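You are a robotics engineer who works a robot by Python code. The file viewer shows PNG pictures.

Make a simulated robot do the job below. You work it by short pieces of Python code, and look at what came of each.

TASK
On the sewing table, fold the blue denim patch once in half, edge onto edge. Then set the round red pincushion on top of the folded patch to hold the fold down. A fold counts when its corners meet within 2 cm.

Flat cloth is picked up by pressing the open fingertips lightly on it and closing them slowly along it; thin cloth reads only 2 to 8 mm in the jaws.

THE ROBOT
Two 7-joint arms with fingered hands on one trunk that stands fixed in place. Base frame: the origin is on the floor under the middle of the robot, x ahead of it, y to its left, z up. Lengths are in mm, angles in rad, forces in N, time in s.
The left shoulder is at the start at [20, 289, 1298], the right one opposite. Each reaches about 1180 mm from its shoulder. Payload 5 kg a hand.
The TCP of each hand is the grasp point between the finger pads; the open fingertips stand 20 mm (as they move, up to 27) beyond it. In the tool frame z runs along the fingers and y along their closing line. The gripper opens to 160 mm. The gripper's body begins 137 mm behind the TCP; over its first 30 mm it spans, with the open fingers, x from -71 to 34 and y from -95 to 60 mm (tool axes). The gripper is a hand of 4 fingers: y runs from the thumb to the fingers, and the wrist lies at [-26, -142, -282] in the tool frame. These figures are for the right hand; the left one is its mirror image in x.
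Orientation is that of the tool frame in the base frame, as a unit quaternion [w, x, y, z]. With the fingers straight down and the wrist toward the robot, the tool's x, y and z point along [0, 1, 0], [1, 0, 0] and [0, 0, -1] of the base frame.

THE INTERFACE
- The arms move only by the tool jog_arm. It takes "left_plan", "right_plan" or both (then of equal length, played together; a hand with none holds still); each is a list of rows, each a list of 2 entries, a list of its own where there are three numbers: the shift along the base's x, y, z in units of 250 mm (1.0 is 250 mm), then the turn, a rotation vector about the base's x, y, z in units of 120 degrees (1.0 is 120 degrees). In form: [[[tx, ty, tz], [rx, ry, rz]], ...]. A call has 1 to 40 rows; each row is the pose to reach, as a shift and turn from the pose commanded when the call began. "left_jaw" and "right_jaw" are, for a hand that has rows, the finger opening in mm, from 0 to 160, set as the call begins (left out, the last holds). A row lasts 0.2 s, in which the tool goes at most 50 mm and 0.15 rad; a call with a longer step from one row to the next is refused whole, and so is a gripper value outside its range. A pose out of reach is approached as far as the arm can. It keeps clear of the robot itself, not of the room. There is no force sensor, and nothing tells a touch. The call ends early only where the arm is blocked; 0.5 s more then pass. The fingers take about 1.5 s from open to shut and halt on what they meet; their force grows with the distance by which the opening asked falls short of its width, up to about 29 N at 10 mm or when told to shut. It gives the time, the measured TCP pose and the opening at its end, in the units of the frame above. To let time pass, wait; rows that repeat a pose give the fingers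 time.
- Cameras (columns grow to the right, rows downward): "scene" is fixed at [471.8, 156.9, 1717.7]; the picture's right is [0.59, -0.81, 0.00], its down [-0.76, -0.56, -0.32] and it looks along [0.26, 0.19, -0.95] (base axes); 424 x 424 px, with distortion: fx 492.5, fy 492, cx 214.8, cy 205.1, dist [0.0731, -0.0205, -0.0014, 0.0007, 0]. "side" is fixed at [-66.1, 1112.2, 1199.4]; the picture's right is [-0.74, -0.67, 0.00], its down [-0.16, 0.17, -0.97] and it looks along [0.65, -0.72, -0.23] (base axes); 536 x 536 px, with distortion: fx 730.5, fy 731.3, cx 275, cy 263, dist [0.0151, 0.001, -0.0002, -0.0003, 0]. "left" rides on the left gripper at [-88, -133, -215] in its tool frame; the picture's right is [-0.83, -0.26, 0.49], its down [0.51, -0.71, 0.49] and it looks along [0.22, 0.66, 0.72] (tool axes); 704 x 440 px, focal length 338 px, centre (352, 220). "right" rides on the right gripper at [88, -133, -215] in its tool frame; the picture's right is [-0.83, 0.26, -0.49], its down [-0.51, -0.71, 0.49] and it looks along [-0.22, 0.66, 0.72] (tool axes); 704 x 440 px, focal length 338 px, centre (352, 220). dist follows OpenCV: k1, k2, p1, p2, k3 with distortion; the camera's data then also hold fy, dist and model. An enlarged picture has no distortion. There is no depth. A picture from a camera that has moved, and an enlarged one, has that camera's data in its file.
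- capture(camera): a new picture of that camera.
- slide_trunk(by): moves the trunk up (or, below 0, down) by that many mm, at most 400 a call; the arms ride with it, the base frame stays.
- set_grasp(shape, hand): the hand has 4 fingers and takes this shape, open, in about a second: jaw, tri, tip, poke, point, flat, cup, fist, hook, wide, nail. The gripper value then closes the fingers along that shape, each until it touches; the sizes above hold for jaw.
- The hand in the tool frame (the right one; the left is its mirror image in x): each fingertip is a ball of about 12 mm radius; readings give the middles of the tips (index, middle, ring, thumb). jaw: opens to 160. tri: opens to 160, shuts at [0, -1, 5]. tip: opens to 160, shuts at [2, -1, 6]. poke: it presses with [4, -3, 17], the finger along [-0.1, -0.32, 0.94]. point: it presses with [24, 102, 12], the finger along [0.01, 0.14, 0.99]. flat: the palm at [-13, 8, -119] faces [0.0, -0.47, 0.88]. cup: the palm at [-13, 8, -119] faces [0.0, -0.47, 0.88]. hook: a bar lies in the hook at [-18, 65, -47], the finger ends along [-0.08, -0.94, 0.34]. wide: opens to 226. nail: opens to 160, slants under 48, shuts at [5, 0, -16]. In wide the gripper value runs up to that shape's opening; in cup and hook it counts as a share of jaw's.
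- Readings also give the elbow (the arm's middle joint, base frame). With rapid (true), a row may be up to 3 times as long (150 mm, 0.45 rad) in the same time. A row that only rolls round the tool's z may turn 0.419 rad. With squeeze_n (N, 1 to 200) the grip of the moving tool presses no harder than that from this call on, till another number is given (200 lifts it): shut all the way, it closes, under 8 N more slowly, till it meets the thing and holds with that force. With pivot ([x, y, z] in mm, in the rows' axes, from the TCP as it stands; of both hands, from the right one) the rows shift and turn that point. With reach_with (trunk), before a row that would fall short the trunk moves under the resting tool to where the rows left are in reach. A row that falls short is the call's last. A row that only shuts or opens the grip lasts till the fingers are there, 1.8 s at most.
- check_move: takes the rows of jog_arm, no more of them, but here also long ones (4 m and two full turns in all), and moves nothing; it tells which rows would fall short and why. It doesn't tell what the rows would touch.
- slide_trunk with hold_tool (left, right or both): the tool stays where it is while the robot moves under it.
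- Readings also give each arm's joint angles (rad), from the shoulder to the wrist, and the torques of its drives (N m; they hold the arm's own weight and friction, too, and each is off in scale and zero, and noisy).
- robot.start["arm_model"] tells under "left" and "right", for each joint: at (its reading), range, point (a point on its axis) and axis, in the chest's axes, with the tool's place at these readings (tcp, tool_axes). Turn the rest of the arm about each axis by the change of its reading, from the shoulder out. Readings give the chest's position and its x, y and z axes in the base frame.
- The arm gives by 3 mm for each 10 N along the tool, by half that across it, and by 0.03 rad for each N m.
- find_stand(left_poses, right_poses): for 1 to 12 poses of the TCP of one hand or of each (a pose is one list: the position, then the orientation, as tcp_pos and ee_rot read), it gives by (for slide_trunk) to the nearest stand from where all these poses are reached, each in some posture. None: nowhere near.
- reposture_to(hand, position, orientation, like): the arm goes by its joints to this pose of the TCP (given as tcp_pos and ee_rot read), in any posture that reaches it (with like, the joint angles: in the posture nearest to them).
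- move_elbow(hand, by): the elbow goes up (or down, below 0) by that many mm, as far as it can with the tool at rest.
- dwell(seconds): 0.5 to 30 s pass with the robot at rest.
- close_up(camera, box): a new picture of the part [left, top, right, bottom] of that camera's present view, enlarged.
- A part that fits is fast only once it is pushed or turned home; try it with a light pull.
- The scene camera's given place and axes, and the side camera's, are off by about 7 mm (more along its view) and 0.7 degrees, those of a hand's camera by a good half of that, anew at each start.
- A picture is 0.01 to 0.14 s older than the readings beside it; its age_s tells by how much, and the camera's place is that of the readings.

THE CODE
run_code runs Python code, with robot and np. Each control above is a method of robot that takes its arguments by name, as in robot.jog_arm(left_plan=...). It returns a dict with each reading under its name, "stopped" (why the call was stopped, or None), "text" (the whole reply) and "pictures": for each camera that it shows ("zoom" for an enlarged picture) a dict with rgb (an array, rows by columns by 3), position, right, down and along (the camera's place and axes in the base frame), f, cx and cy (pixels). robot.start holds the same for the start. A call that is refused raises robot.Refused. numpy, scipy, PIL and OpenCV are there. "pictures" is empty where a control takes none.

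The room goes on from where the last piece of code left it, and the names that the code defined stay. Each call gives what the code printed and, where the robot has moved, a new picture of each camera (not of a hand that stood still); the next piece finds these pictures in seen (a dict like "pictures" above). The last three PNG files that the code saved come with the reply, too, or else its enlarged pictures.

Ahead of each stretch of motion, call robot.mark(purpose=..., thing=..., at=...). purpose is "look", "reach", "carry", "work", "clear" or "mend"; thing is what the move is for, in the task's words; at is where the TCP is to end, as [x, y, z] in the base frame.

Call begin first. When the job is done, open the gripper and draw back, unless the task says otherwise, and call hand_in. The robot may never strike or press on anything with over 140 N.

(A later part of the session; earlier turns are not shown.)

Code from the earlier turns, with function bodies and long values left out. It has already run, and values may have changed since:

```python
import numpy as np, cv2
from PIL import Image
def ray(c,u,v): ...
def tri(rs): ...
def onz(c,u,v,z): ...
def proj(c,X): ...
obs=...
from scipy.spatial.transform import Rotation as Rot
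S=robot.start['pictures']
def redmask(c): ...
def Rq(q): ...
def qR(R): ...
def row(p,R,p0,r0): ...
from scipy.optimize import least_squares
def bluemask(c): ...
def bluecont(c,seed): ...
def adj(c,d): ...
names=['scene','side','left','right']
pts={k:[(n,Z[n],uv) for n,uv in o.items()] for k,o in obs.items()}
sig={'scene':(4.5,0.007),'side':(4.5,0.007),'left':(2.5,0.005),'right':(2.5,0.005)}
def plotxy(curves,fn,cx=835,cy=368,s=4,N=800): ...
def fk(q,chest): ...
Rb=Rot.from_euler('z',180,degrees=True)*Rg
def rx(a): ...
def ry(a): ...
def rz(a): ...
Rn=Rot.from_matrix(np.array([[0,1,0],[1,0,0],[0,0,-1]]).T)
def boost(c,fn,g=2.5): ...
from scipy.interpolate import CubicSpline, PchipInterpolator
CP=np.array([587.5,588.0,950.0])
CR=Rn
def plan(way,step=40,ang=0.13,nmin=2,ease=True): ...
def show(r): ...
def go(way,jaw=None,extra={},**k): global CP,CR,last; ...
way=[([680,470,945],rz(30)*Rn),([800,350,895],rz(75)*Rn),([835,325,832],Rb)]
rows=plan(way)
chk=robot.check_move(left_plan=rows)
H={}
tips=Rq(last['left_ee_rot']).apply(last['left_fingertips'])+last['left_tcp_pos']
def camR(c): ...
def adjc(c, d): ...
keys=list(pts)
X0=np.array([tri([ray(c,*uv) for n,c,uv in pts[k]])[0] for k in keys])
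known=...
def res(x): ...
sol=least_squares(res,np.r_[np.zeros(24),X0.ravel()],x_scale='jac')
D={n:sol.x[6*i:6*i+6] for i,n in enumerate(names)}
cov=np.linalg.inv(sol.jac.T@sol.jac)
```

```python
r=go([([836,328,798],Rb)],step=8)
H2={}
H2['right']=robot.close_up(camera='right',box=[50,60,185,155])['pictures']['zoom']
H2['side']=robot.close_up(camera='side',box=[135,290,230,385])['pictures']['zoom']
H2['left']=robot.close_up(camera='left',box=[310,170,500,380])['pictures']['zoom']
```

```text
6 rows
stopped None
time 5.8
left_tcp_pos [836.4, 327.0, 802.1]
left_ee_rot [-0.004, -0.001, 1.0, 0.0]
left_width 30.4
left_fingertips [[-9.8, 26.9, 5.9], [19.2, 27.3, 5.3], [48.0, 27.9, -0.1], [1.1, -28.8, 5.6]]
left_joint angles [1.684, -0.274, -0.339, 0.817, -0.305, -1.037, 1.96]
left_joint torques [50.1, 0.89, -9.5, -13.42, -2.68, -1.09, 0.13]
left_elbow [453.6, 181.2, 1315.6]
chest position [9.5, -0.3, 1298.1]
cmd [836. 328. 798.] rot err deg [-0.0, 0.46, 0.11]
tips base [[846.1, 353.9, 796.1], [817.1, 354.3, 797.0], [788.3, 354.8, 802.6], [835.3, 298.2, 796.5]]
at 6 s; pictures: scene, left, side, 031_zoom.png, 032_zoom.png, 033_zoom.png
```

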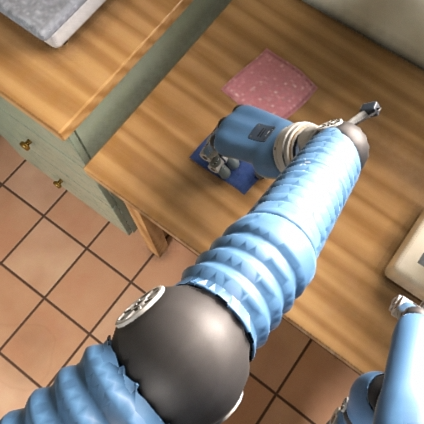

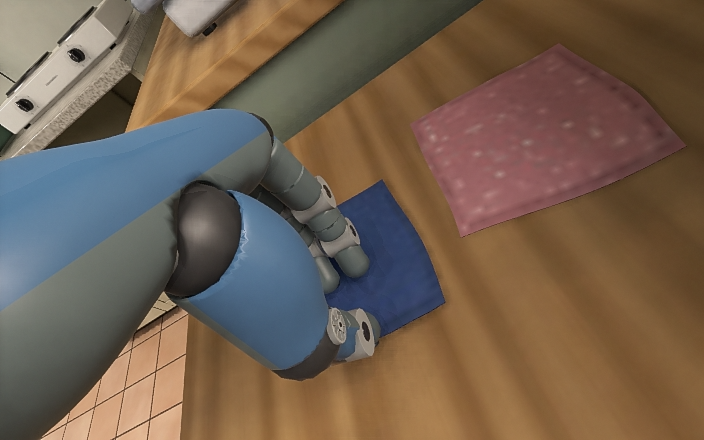

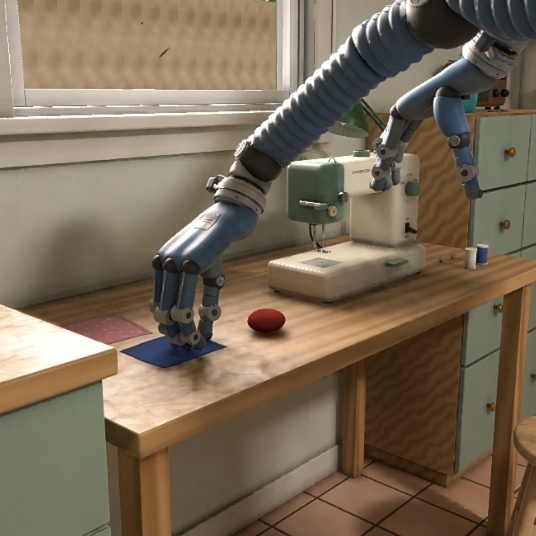

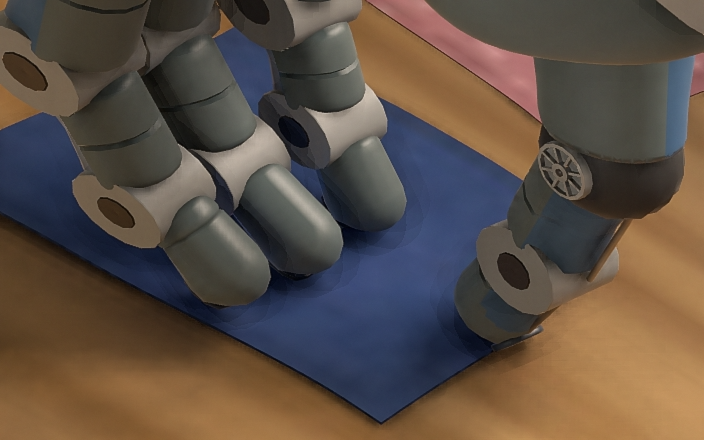

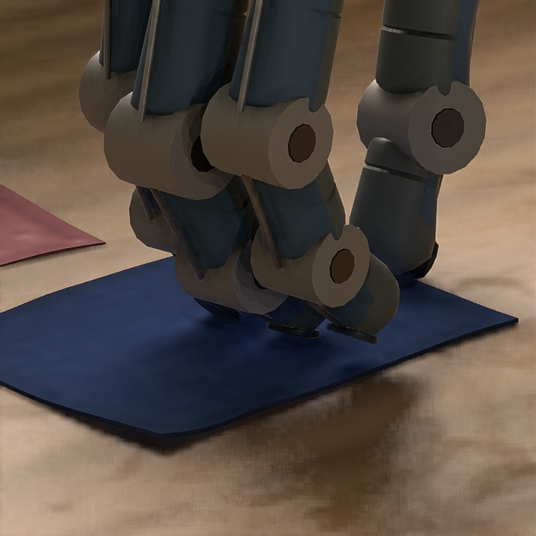

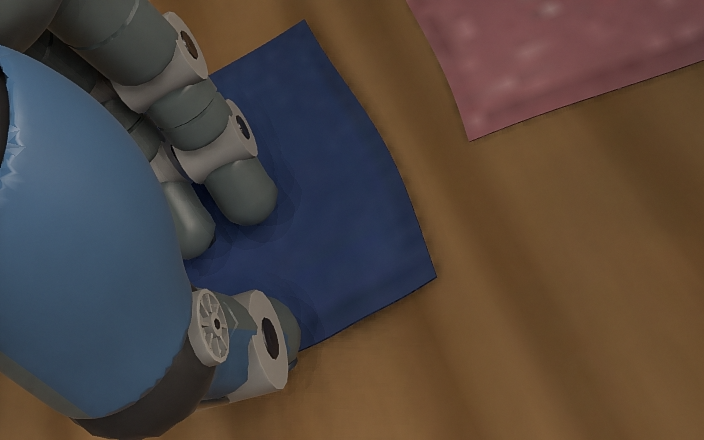

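```python
tips=Rq(last['left_ee_rot']).apply(last['left_fingertips'])+last['left_tcp_pos']
c=robot.close_up(camera='side',box=[160,322,222,360])['pictures']['zoom']
ca=adjc(c,D['side']);im=np.clip(c['rgb'].astype(float)*3,0,255).astype(np.uint8)
im=cv2.resize(im,None,fx=2,fy=2,interpolation=cv2.INTER_CUBIC)
for t in tips:
    for z,col in((781,(255,0,0)),(t[2]-12,(255,255,0)),(t[2],(0,255,0))):
        u,v=proj(ca,[t[0],t[1],z])*2;cv2.circle(im,(int(u),int(v)),2,col,-1)
Image.fromarray(im).save('a.png')
c=robot.close_up(camera='right',box=[75,85,170,145])['pictures']['zoom']
ca=adjc(c,D['right']);im=np.clip(c['rgb'].astype(float)*2,0,255).astype(np.uint8)
for t in tips:
    for z,col in((781,(255,0,0)),(t[2]-12,(255,255,0)),(t[2],(0,255,0))):
        u,v=proj(ca,[t[0],t[1],z]);cv2.circle(im,(int(u),int(v)),2,col,-1)
Image.fromarray(im).save('b.png')
```

```text
at 6 s; pictures: a.png, b.png
```

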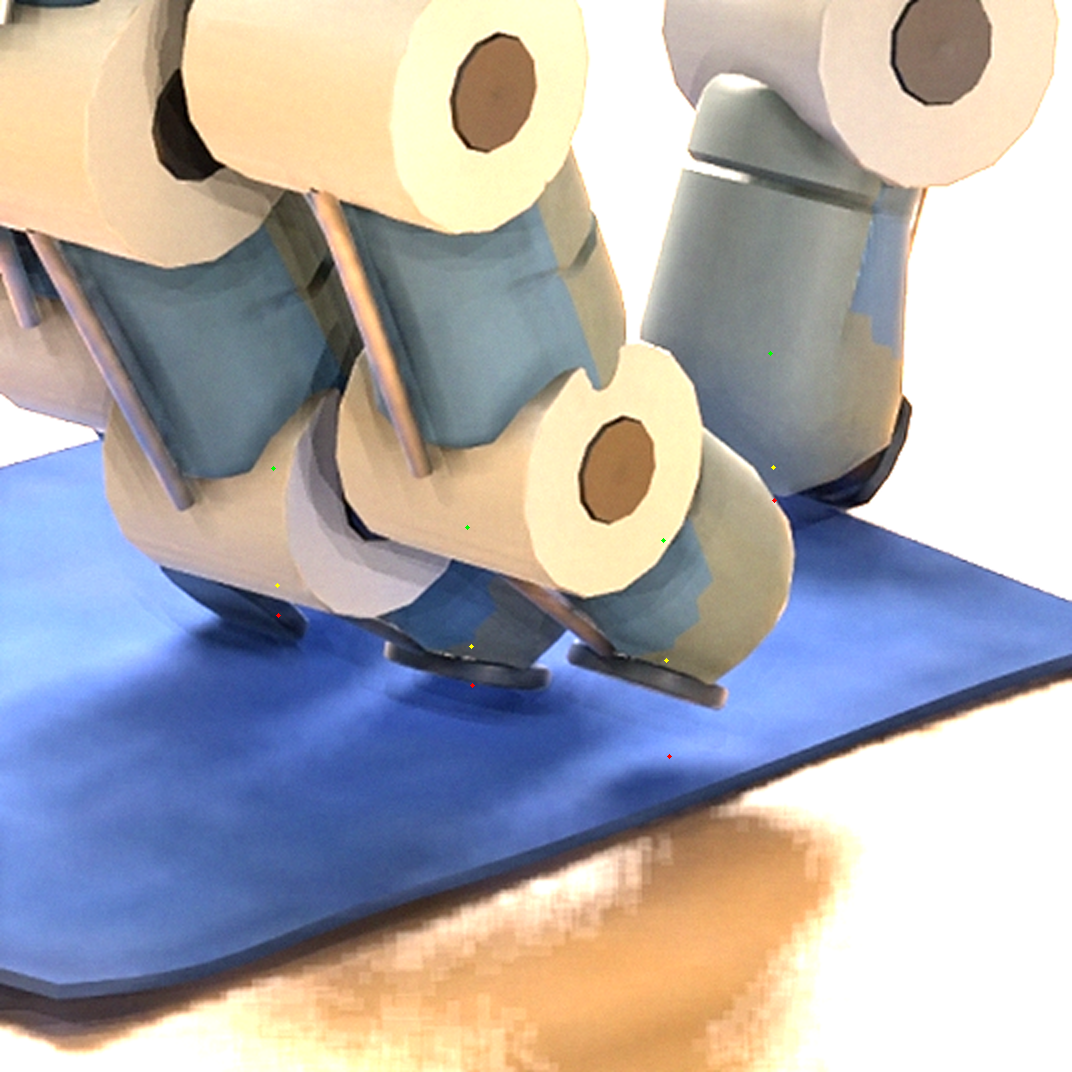

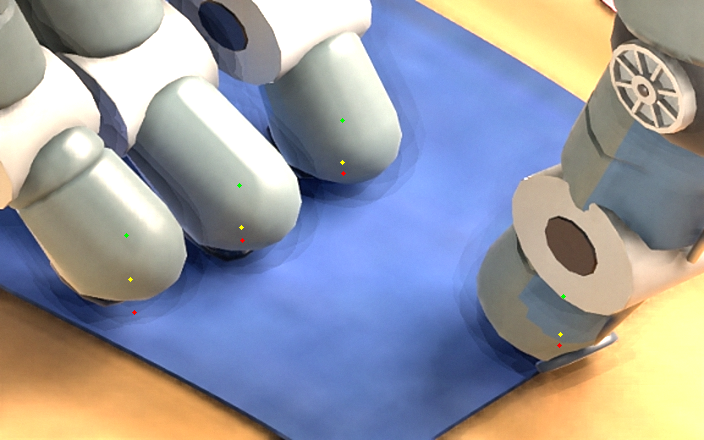

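```python
robot.mark(purpose='work',thing='blue denim patch',at=[836,328,798])
Rb1=rx(-1.5)*Rb
r=go([([836,328,798],Rb1)],jaw=24,nmin=2)
r=go([([836,328,798],Rb1)],jaw=18,nmin=1)
def looks(bs=[135,290,230,385],br=[50,60,185,155],bl=[310,170,500,380],g=1.8):
    out={}
    for n,b in(('right',br),('side',bs),('left',bl)):
        if b is None:continue
        out[n]=robot.close_up(camera=n,box=b)['pictures']['zoom']
        a=(out[n]['rgb']/255.)**(1/g);Image.fromarray((a*255).astype(np.uint8)).save(n+'.png')
    return out
L=looks(g=1.4)
```

```text
2 rows
stopped None
time 6.8
left_tcp_pos [836.2, 326.6, 801.7]
left_ee_rot [-0.001, -0.001, 1.0, -0.011]
left_width 20.9
left_fingertips [[-9.5, 21.2, 5.9], [18.8, 24.6, 6.2], [48.3, 23.6, 0.0], [-0.4, -21.9, 3.8]]
left_joint angles [1.698, -0.269, -0.33, 0.843, -0.297, -1.009, 1.953]
left_joint torques [49.67, 0.48, -9.53, -12.78, -2.68, -1.21, 0.01]
left_elbow [455.4, 182.2, 1319.2]
chest position [9.6, -0.3, 1298.0]
cmd [836. 328. 798.] rot err deg [0.24, 0.12, 0.11]
tips base [[845.6, 347.7, 795.3], [817.3, 351.0, 795.0], [787.9, 350.1, 801.3], [836.6, 304.6, 798.4]]
1 rows
stopped None
time 8.4
left_tcp_pos [835.6, 326.6, 799.9]
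left_ee_rot [0.0, -0.001, 1.0, -0.011]
left_width 16.7
left_fingertips [[-10.9, 16.8, 4.3], [19.0, 20.6, 5.4], [47.7, 18.2, 1.0], [-0.9, -12.9, 2.4]]
left_joint angles [1.696, -0.267, -0.33, 0.841, -0.298, -1.011, 1.953]
left_joint torques [51.37, -0.14, -9.91, -14.23, -2.42, -1.22, -0.04]
left_elbow [455.7, 182.3, 1321.3]
chest position [9.7, -0.1, 1298.0]
cmd [836. 328. 798.] rot err deg [0.24, 0.0, 0.11]
tips base [[846.5, 343.3, 795.2], [816.6, 347.0, 794.0], [787.9, 344.7, 798.5], [836.5, 313.7, 797.8]]
at 8 s; pictures: scene, left, side, right.png, side.png, left.png
```

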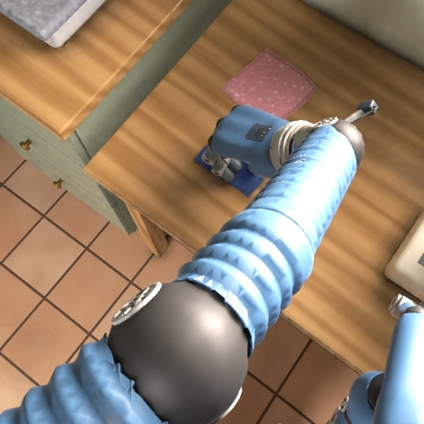

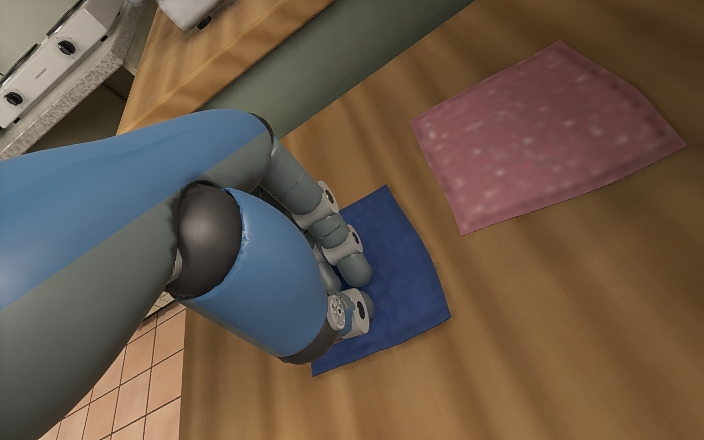

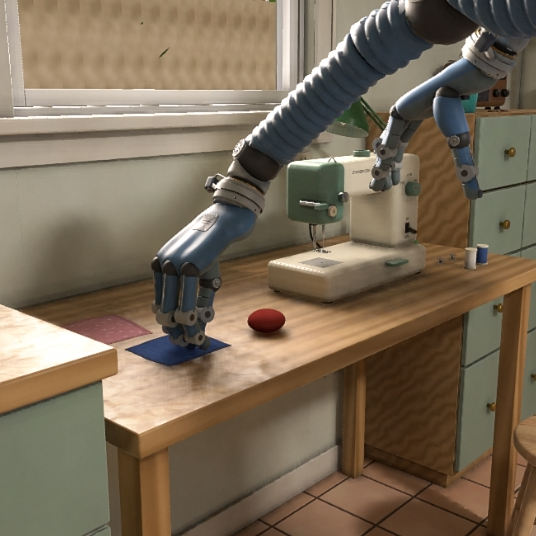

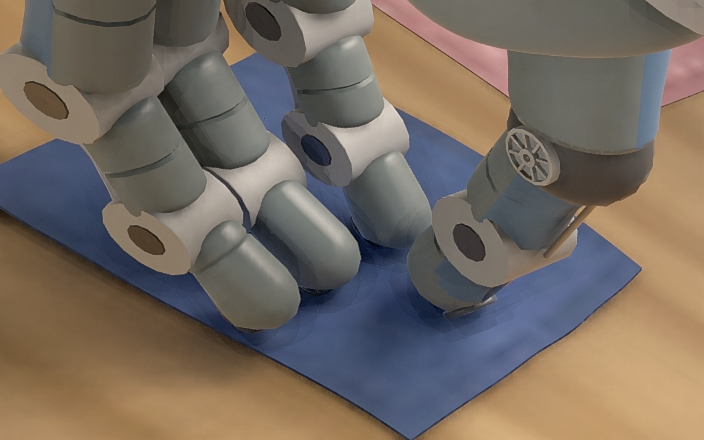

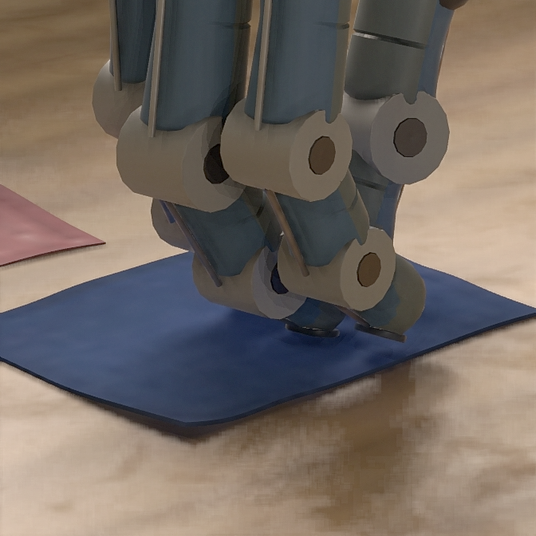

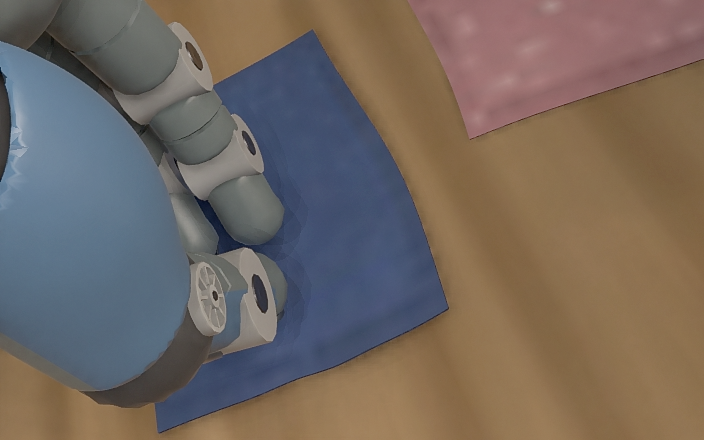

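```python
tips=Rq(last['left_ee_rot']).apply(last['left_fingertips'])+last['left_tcp_pos']
def ortho(c,n,fn=None,z=781,cx=835,cy=360,s=4,N=800,g=1.5):
    c=adjc(c,D[n]);jj,ii=np.meshgrid(np.arange(N),np.arange(N))
    P=np.stack([cx+(N/2-ii)/s,cy+(N/2-jj)/s,np.full(ii.shape,float(z))],-1)-c['position']
    u=c['cx']+c['f']*(P@c['right'])/(P@c['along']);v=c['cy']+c['f']*(P@c['down'])/(P@c['along'])
    im=cv2.remap(c['rgb'],u.astype(np.float32),v.astype(np.float32),cv2.INTER_LINEAR)
    im=((im/255.)**(1/g)*255).astype(np.uint8)
    for x in range(600,1100,20):
        i=int(N/2-(x-cx)*s);cv2.putText(im,str(x),(2,i+4),0,.4,(255,255,255))
        for y in range(100,700,20):
            j=int(N/2-(y-cy)*s);cv2.circle(im,(j,i),1,(255,255,0),-1)
    for y in range(100,700,20):cv2.putText(im,str(y),(int(N/2-(y-cy)*s)-12,12),0,.4,(255,255,255))
    if fn:Image.fromarray(im).save(fn)
    return im
ortho(L['left'],'left','a.png')
c=robot.close_up(camera='right',box=[95,90,165,140])['pictures']['zoom'];boost(c,'b.png',2)
c=robot.close_up(camera='left',box=[320,260,430,380])['pictures']['zoom'];boost(c,'c.png',2.5)
```

```text
at 8 s; pictures: a.png, b.png, c.png
```

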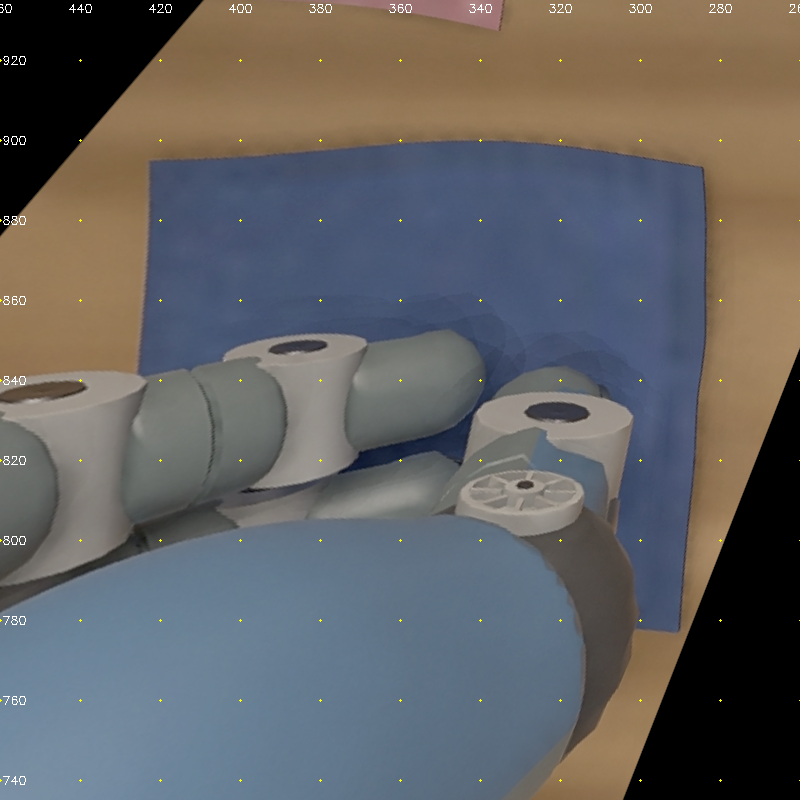

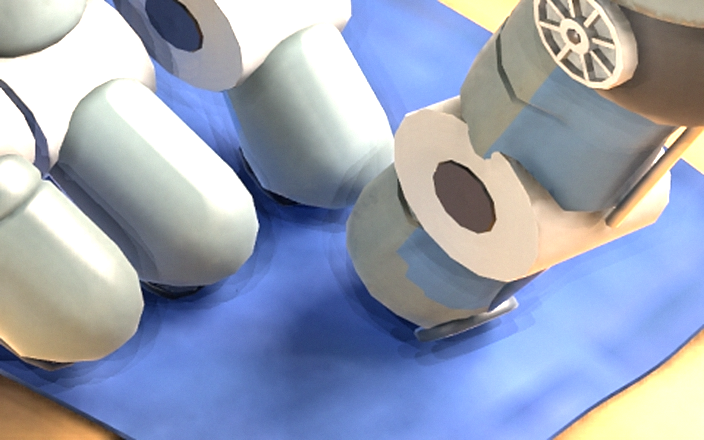

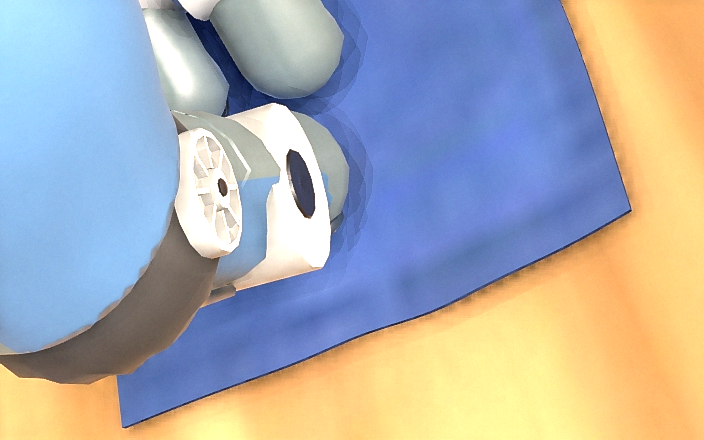

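```python
robot.mark(purpose='mend',thing='blue denim patch',at=[838,357,796])
Rc=rz(-1)*rx(0.5)*Rb
r=go([([836,329,810],Rb)],step=8)
r=go([([837,350,813],Rc),([838,357.5,807],Rc)],jaw=50,step=10)
L=looks(g=1.4,bs=[115,290,230,385],br=[20,50,185,155])
ortho(L['left'],'left','left.png')
```

```text
2 rows
stopped None
time 10.2
left_tcp_pos [833.7, 328.8, 812.4]
left_ee_rot [0.001, -0.001, 1.0, -0.001]
left_width 18.0
left_fingertips [[-11.2, 21.6, 6.6], [19.1, 21.9, 6.1], [48.0, 22.1, 0.4], [-0.1, -23.0, 5.0]]
left_joint angles [1.721, -0.284, -0.339, 0.873, -0.302, -1.011, 1.962]
left_joint torques [52.51, -0.19, -10.38, -15.34, -2.91, -1.45, 0.15]
left_elbow [451.9, 172.0, 1331.2]
chest position [9.8, -0.2, 1298.0]
cmd [836. 329. 810.] rot err deg [-0.11, -0.11, 0.11]
tips base [[844.9, 350.4, 805.8], [814.6, 350.6, 806.2], [785.7, 350.8, 811.9], [833.9, 305.8, 807.4]]
4 rows
stopped None
time 11.5
left_tcp_pos [836.0, 357.4, 810.2]
left_ee_rot [0.001, 0.009, 1.0, 0.005]
left_width 48.2
left_fingertips [[-10.6, 36.4, 7.0], [19.3, 37.1, 6.7], [47.7, 38.0, 1.2], [-0.3, -38.7, 4.8]]
left_joint angles [1.719, -0.26, -0.354, 0.888, -0.314, -0.972, 1.936]
left_joint torques [52.87, -0.44, -10.98, -13.66, -3.08, -1.28, 0.15]
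left_elbow [453.5, 185.9, 1329.2]
chest position [10.0, 0.2, 1298.0]
cmd [838.  357.5 807. ] rot err deg [0.07, -0.11, -0.03]
tips base [[847.3, 393.7, 803.6], [817.4, 394.9, 803.8], [789.0, 396.3, 809.3], [835.6, 318.8, 805.0]]
at 11 s; pictures: scene, left, side, right.png, side.png, left.png
```

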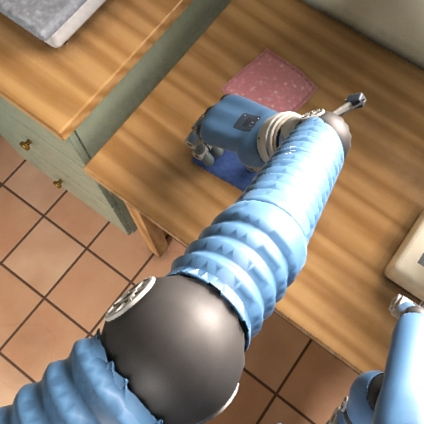

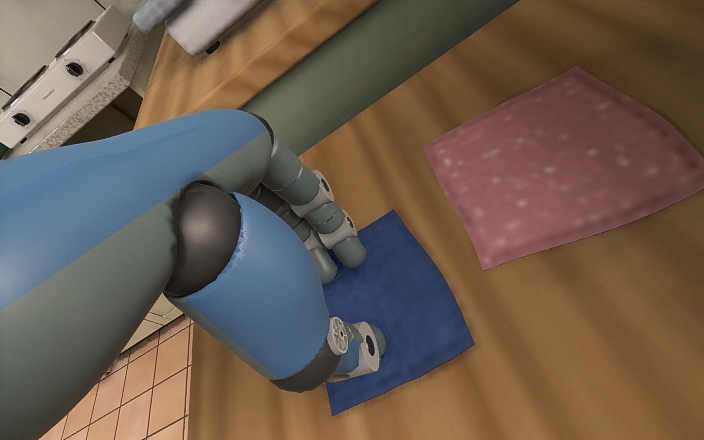

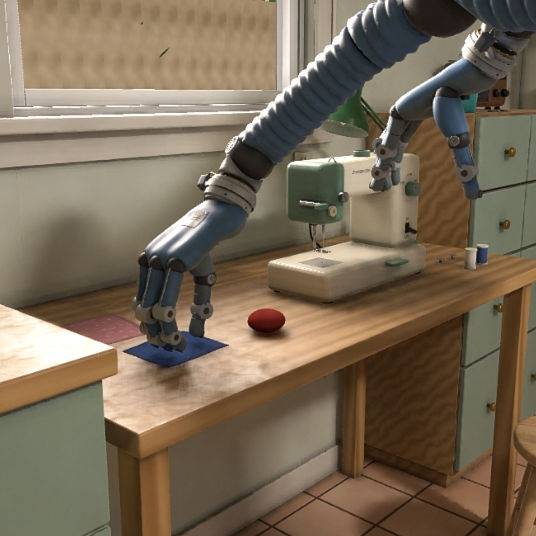

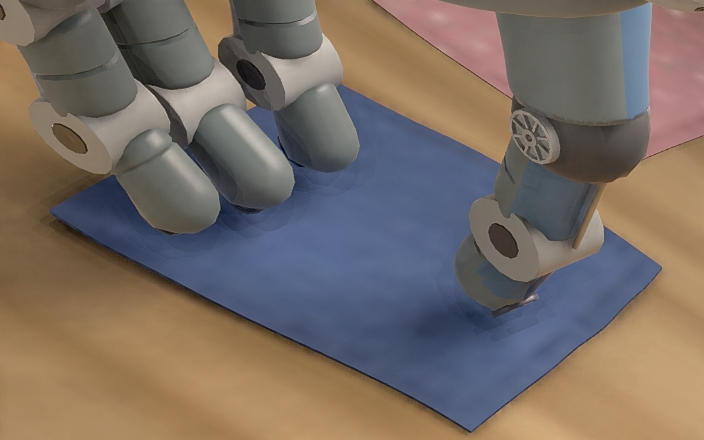

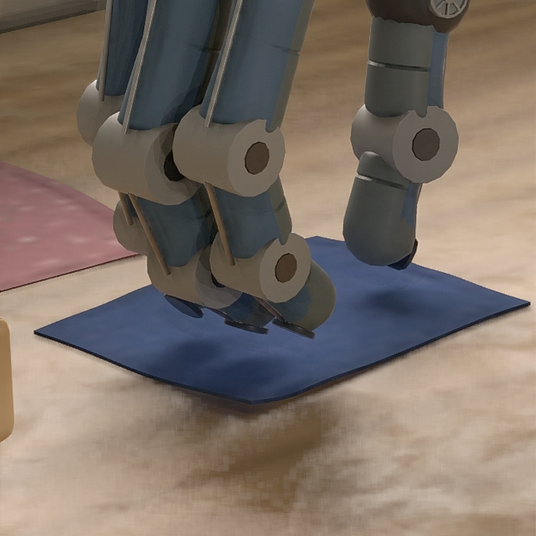

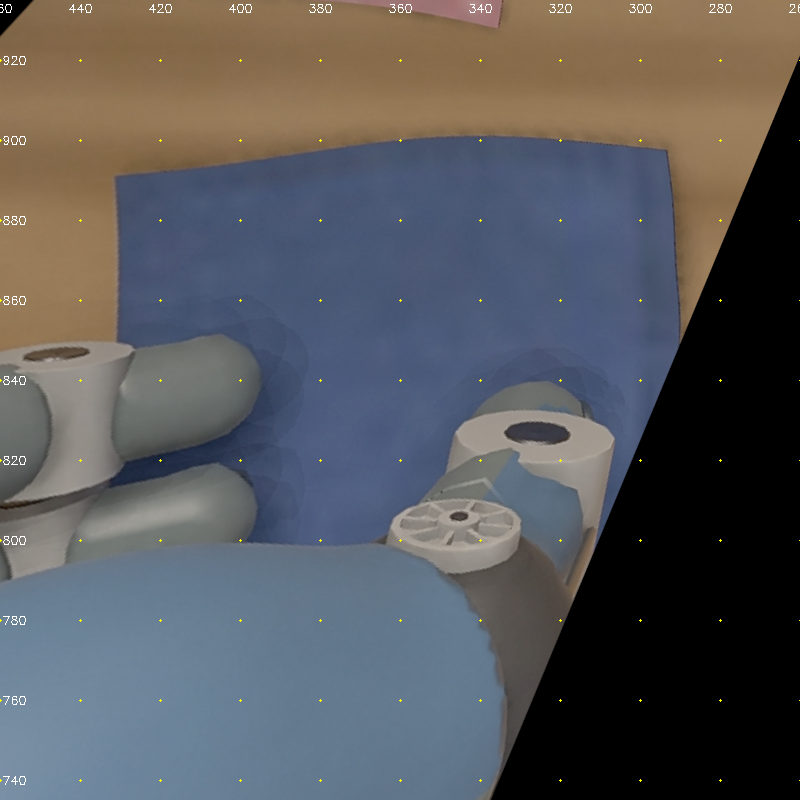

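```python
def P_(c,n,u,v,z=781):return onz(adjc(c,D[n]),u,v,z)
print('right NL',P_(L['right'],'right',49,211,784.5),'NR',P_(L['right'],'right',471,432),'FR',P_(L['right'],'right',661.5,267))
print('side FL',P_(L['side'],'side',34,331),'NL',P_(L['side'],'side',250,402,784.5),'NR',P_(L['side'],'side',531,302))
print('left FL',P_(seen['left'],'left',394,209),'FR',P_(seen['left'],'left',474,345),'NR',P_(seen['left'],'left',332,416))
ortho(L['right'],'right','a.png')
```

```text
right NL [774.3 430.3 784.5] NR [782.3 293.3 781. ] FR [897.6 294.9 781. ]
side FL [891.9 431.1 781. ] NL [774.4 429.9 784.5] NR [782.5 291.1 781. ]
left FL [891.4 430.5 781. ] FR [896.9 293.  781. ] NR [781.5 292.  781. ]
at 11 s; pictures: a.png
```

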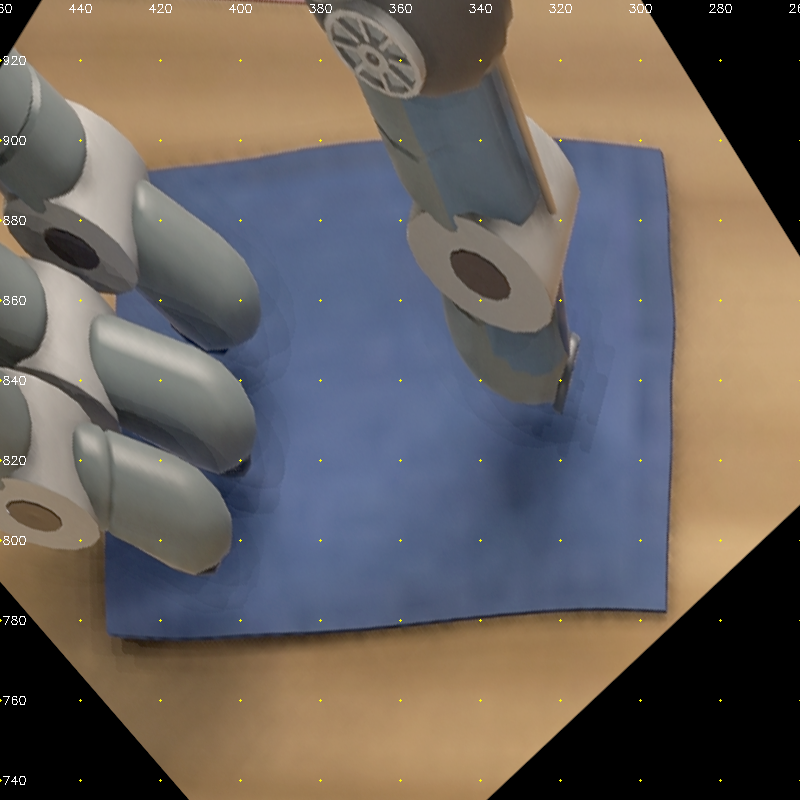

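```python
robot.mark(purpose='reach',thing='blue denim patch',at=[838,363.5,795])
Rc=rz(1.7)*rx(0.5)*Rb
r=go([([838,363.5,803],Rc),([838,363.5,795],Rc)],step=5)
L=looks(g=1.4,bs=[115,290,230,385],br=[20,50,185,155])
```

```text
4 rows
stopped None
time 12.8
left_tcp_pos [836.1, 362.0, 801.2]
left_ee_rot [0.0, -0.015, 1.0, 0.005]
left_width 50.5
left_fingertips [[-10.9, 36.6, 5.3], [19.3, 37.1, 6.7], [47.7, 38.0, 1.2], [1.3, -38.7, 4.0]]
left_joint angles [1.679, -0.241, -0.36, 0.82, -0.302, -1.021, 1.953]
left_joint torques [49.37, 0.33, -9.98, -12.82, -2.64, -0.94, 0.03]
left_elbow [458.5, 195.1, 1318.3]
chest position [9.5, 0.4, 1296.8]
cmd [838.  363.5 795. ] rot err deg [0.07, -0.01, 0.02]
tips base [[845.9, 399.0, 796.3], [815.7, 398.6, 794.9], [787.3, 398.6, 800.4], [836.0, 323.3, 796.8]]
at 13 s; pictures: scene, left, side, right.png, side.png, left.png
```

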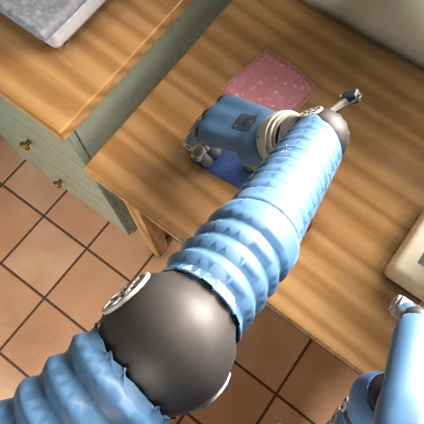

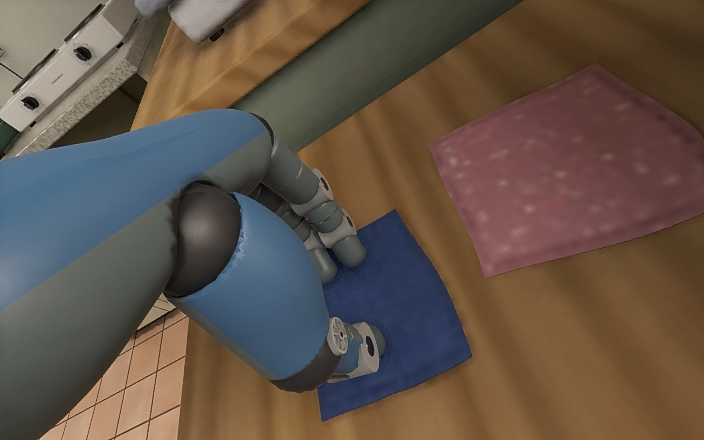

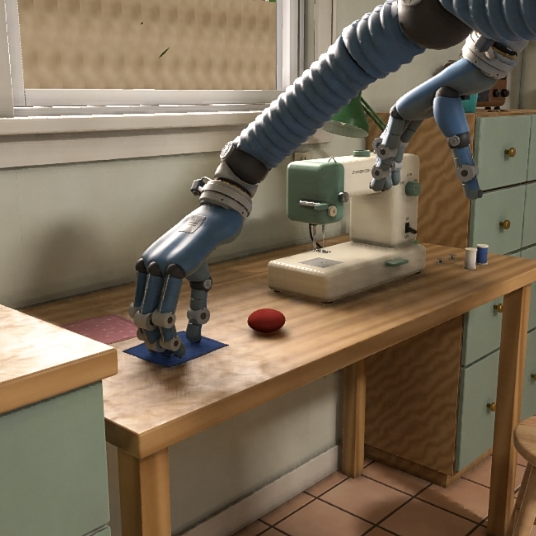

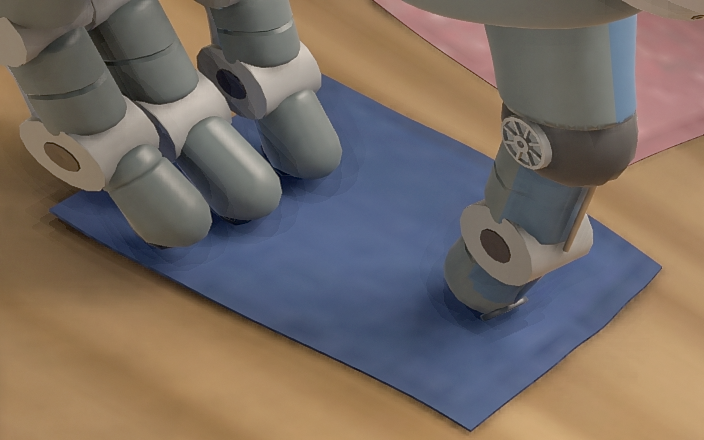

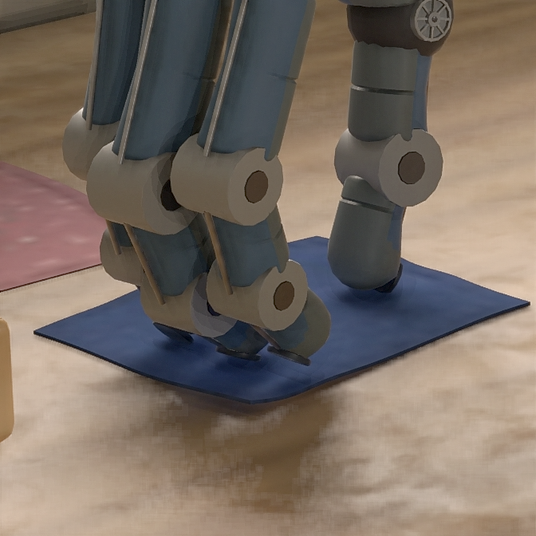

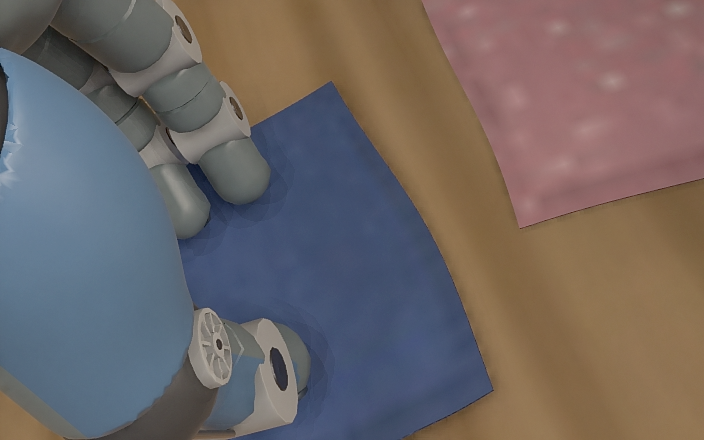

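```python
robot.mark(purpose='work',thing='blue denim patch',at=[838,363.5,795])
r=go([([838,363.5,795],Rc)],jaw=42,nmin=1)
L=looks(g=1.4,bs=[115,290,230,385],br=[20,50,185,155])
```

```text
1 rows
stopped None
time 13.7
left_tcp_pos [835.9, 363.6, 799.1]
left_ee_rot [-0.001, -0.015, 1.0, 0.006]
left_width 41.3
left_fingertips [[-10.7, 28.5, 3.6], [19.2, 30.1, 5.1], [48.2, 30.2, -0.1], [-1.3, -22.1, 0.8]]
left_joint angles [1.677, -0.239, -0.361, 0.82, -0.302, -1.021, 1.955]
left_joint torques [51.01, -0.91, -9.66, -13.86, -2.71, -1.2, 0.06]
left_elbow [458.1, 197.3, 1310.9]
chest position [10.0, 0.6, 1296.7]
cmd [838.  363.5 795. ] rot err deg [0.19, 0.11, 0.02]
tips base [[845.7, 392.4, 795.8], [815.8, 393.2, 794.4], [786.8, 392.3, 799.7], [837.9, 341.6, 798.0]]
at 14 s; pictures: scene, left, side, right.png, side.png, left.png
```

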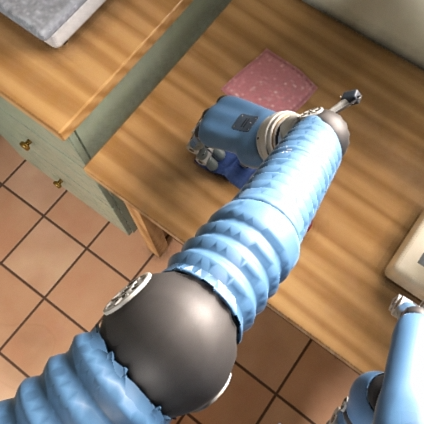

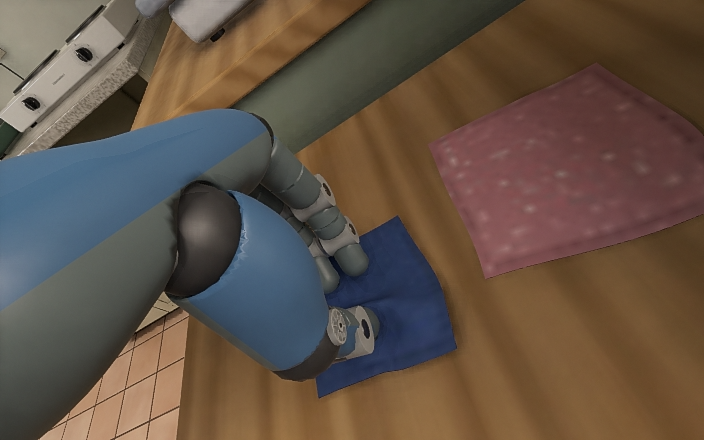

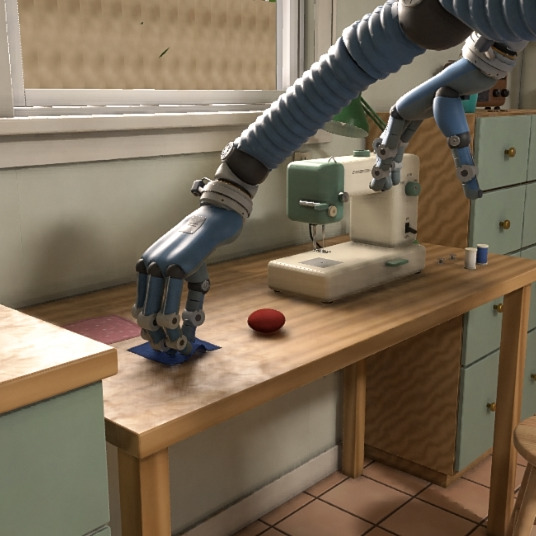

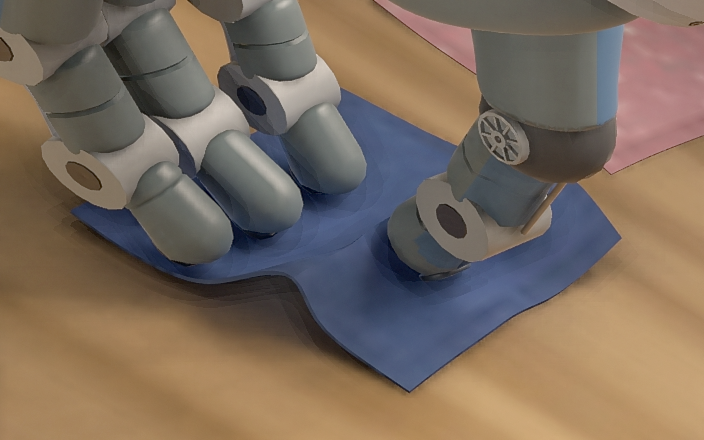

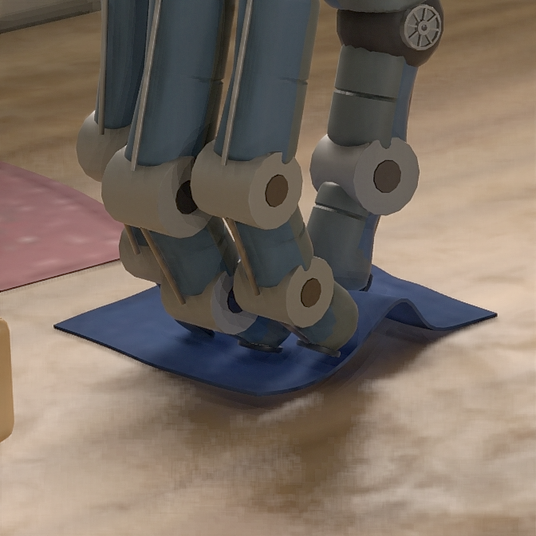

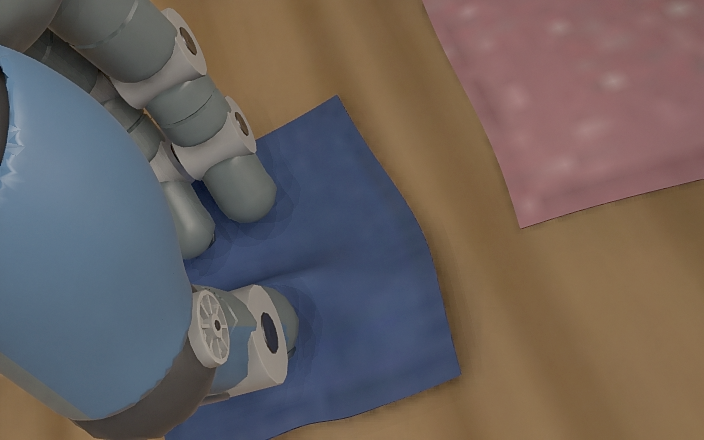

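```python
print('right NL',P_(L['right'],'right',71,210,784.5),'NR',P_(L['right'],'right',409,391),'FR',P_(L['right'],'right',620.5,238))
print('side FL',P_(L['side'],'side',53,326),'NL',P_(L['side'],'side',268,393,784.5),'NR',P_(L['side'],'side',497,314))
print('left FL',P_(seen['left'],'left',398,216),'FR',P_(seen['left'],'left',456.5,349),'NR',P_(seen['left'],'left',319,398))
print('ridge near',tri([ray(adjc(L['right'],D['right']),287,277),ray(adjc(L['side'],D['side']),400,299)]))
c=robot.close_up(camera='left',box=[300,200,480,410])['pictures']['zoom']
ortho(c,'left','a.png');ortho(L['right'],'right','b.png')
```

```text
right NL [778.3 425.8 784.5] NR [783.9 316.1 781. ] FR [898.8 312.4 781. ]
side FL [891.1 423.4 781. ] NL [776.3 420.5 784.5] NR [782.4 308.3 781. ]
left FL [891.4 423.1 781. ] FR [890.8 302.  781. ] NR [782.7 308.7 781. ]
ridge near (array([783. , 356.9, 801.4]), [2.7, 2.7])
at 14 s; pictures: a.png, b.png
```

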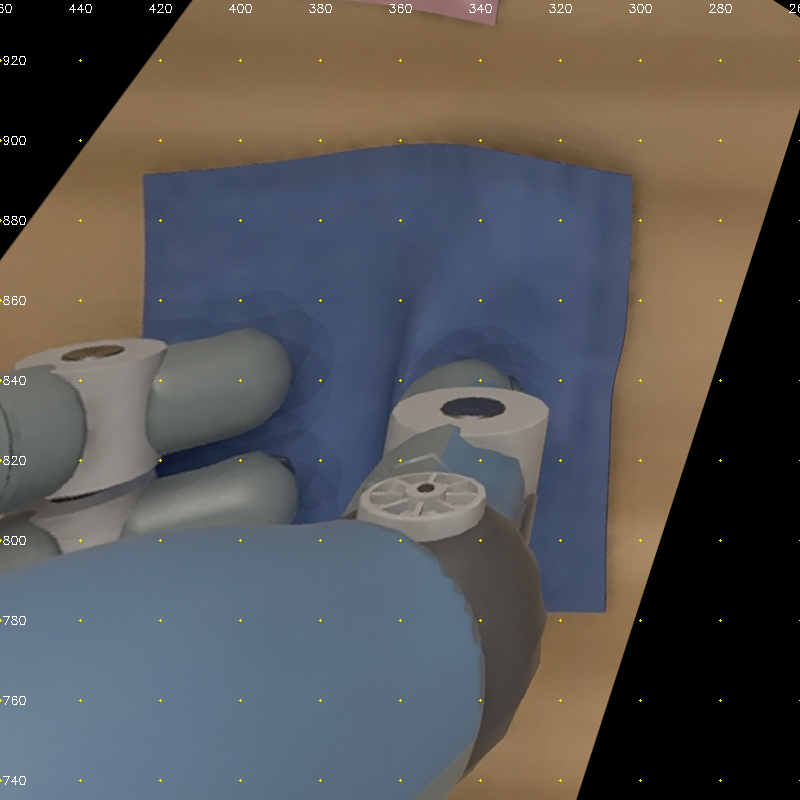

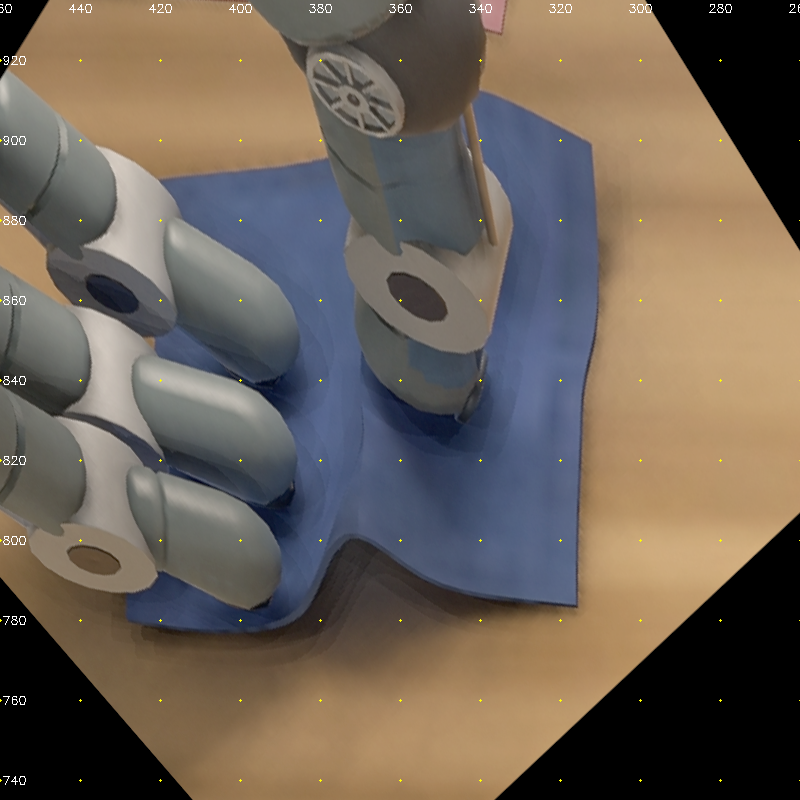

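```python
r=robot.capture(camera='right');print(r['text']);print(r.keys())
print(L['right']['position'],L['right']['age_s'],L['left']['age_s'],L['side']['age_s'])
L=looks(g=1.4,bs=[115,290,230,385],br=[20,50,185,155],bl=[300,200,480,410])
print(L['right']['position'],L['right']['age_s'])
```

```text
taken
dict_keys(['stopped', 'text', 'taken', 'pictures'])
[ 467.2   75.3 1253.8] 0.031 0.04 0.044
[ 466.9   74.9 1254. ] 0.02
at 14 s; pictures: right.png, side.png, left.png
```

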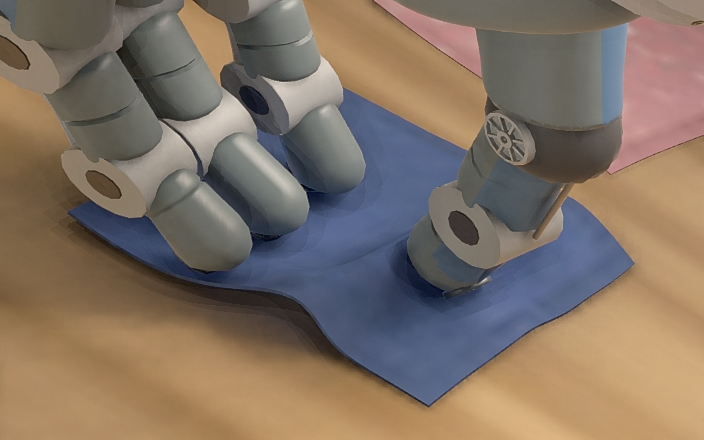

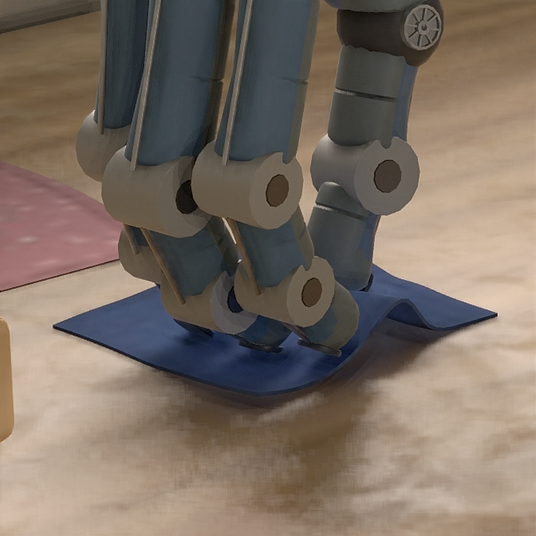

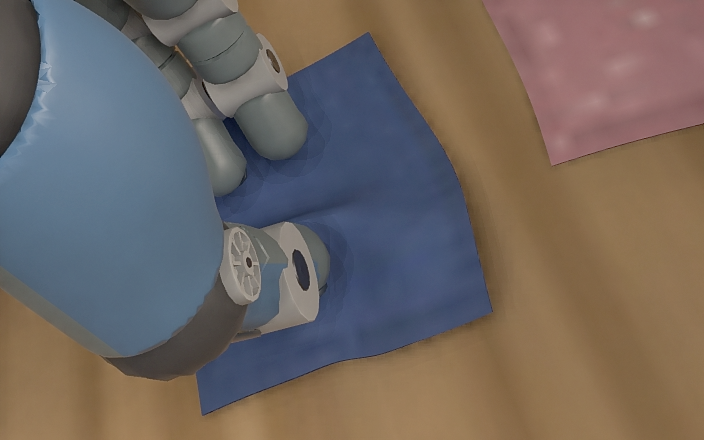

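```python
r=go([([838,363.5,795],Rc)],jaw=0,nmin=1,extra={'squeeze_n':7})
L=looks(g=1.4,bs=[115,290,230,385],br=[20,50,185,155],bl=[300,200,480,410])
```

```text
1 rows
stopped None
time 15.3
left_tcp_pos [836.0, 362.9, 800.2]
left_ee_rot [0.0, -0.015, 1.0, 0.006]
left_width 29.6
left_fingertips [[-9.8, 24.8, 4.7], [19.5, 23.9, 5.1], [48.1, 22.6, 0.1], [-0.3, -22.8, 2.4]]
left_joint angles [1.677, -0.243, -0.361, 0.82, -0.302, -1.021, 1.957]
left_joint torques [49.49, 0.81, -9.97, -12.84, -2.81, -1.33, 0.03]
left_elbow [456.4, 197.1, 1312.6]
chest position [9.8, 0.4, 1296.8]
cmd [838.  363.5 795. ] rot err deg [0.19, -0.0, 0.02]
tips base [[845.1, 388.0, 795.8], [815.8, 386.3, 795.4], [787.2, 384.0, 800.4], [837.0, 340.1, 797.5]]
at 15 s; pictures: scene, left, side, right.png, side.png, left.png
```

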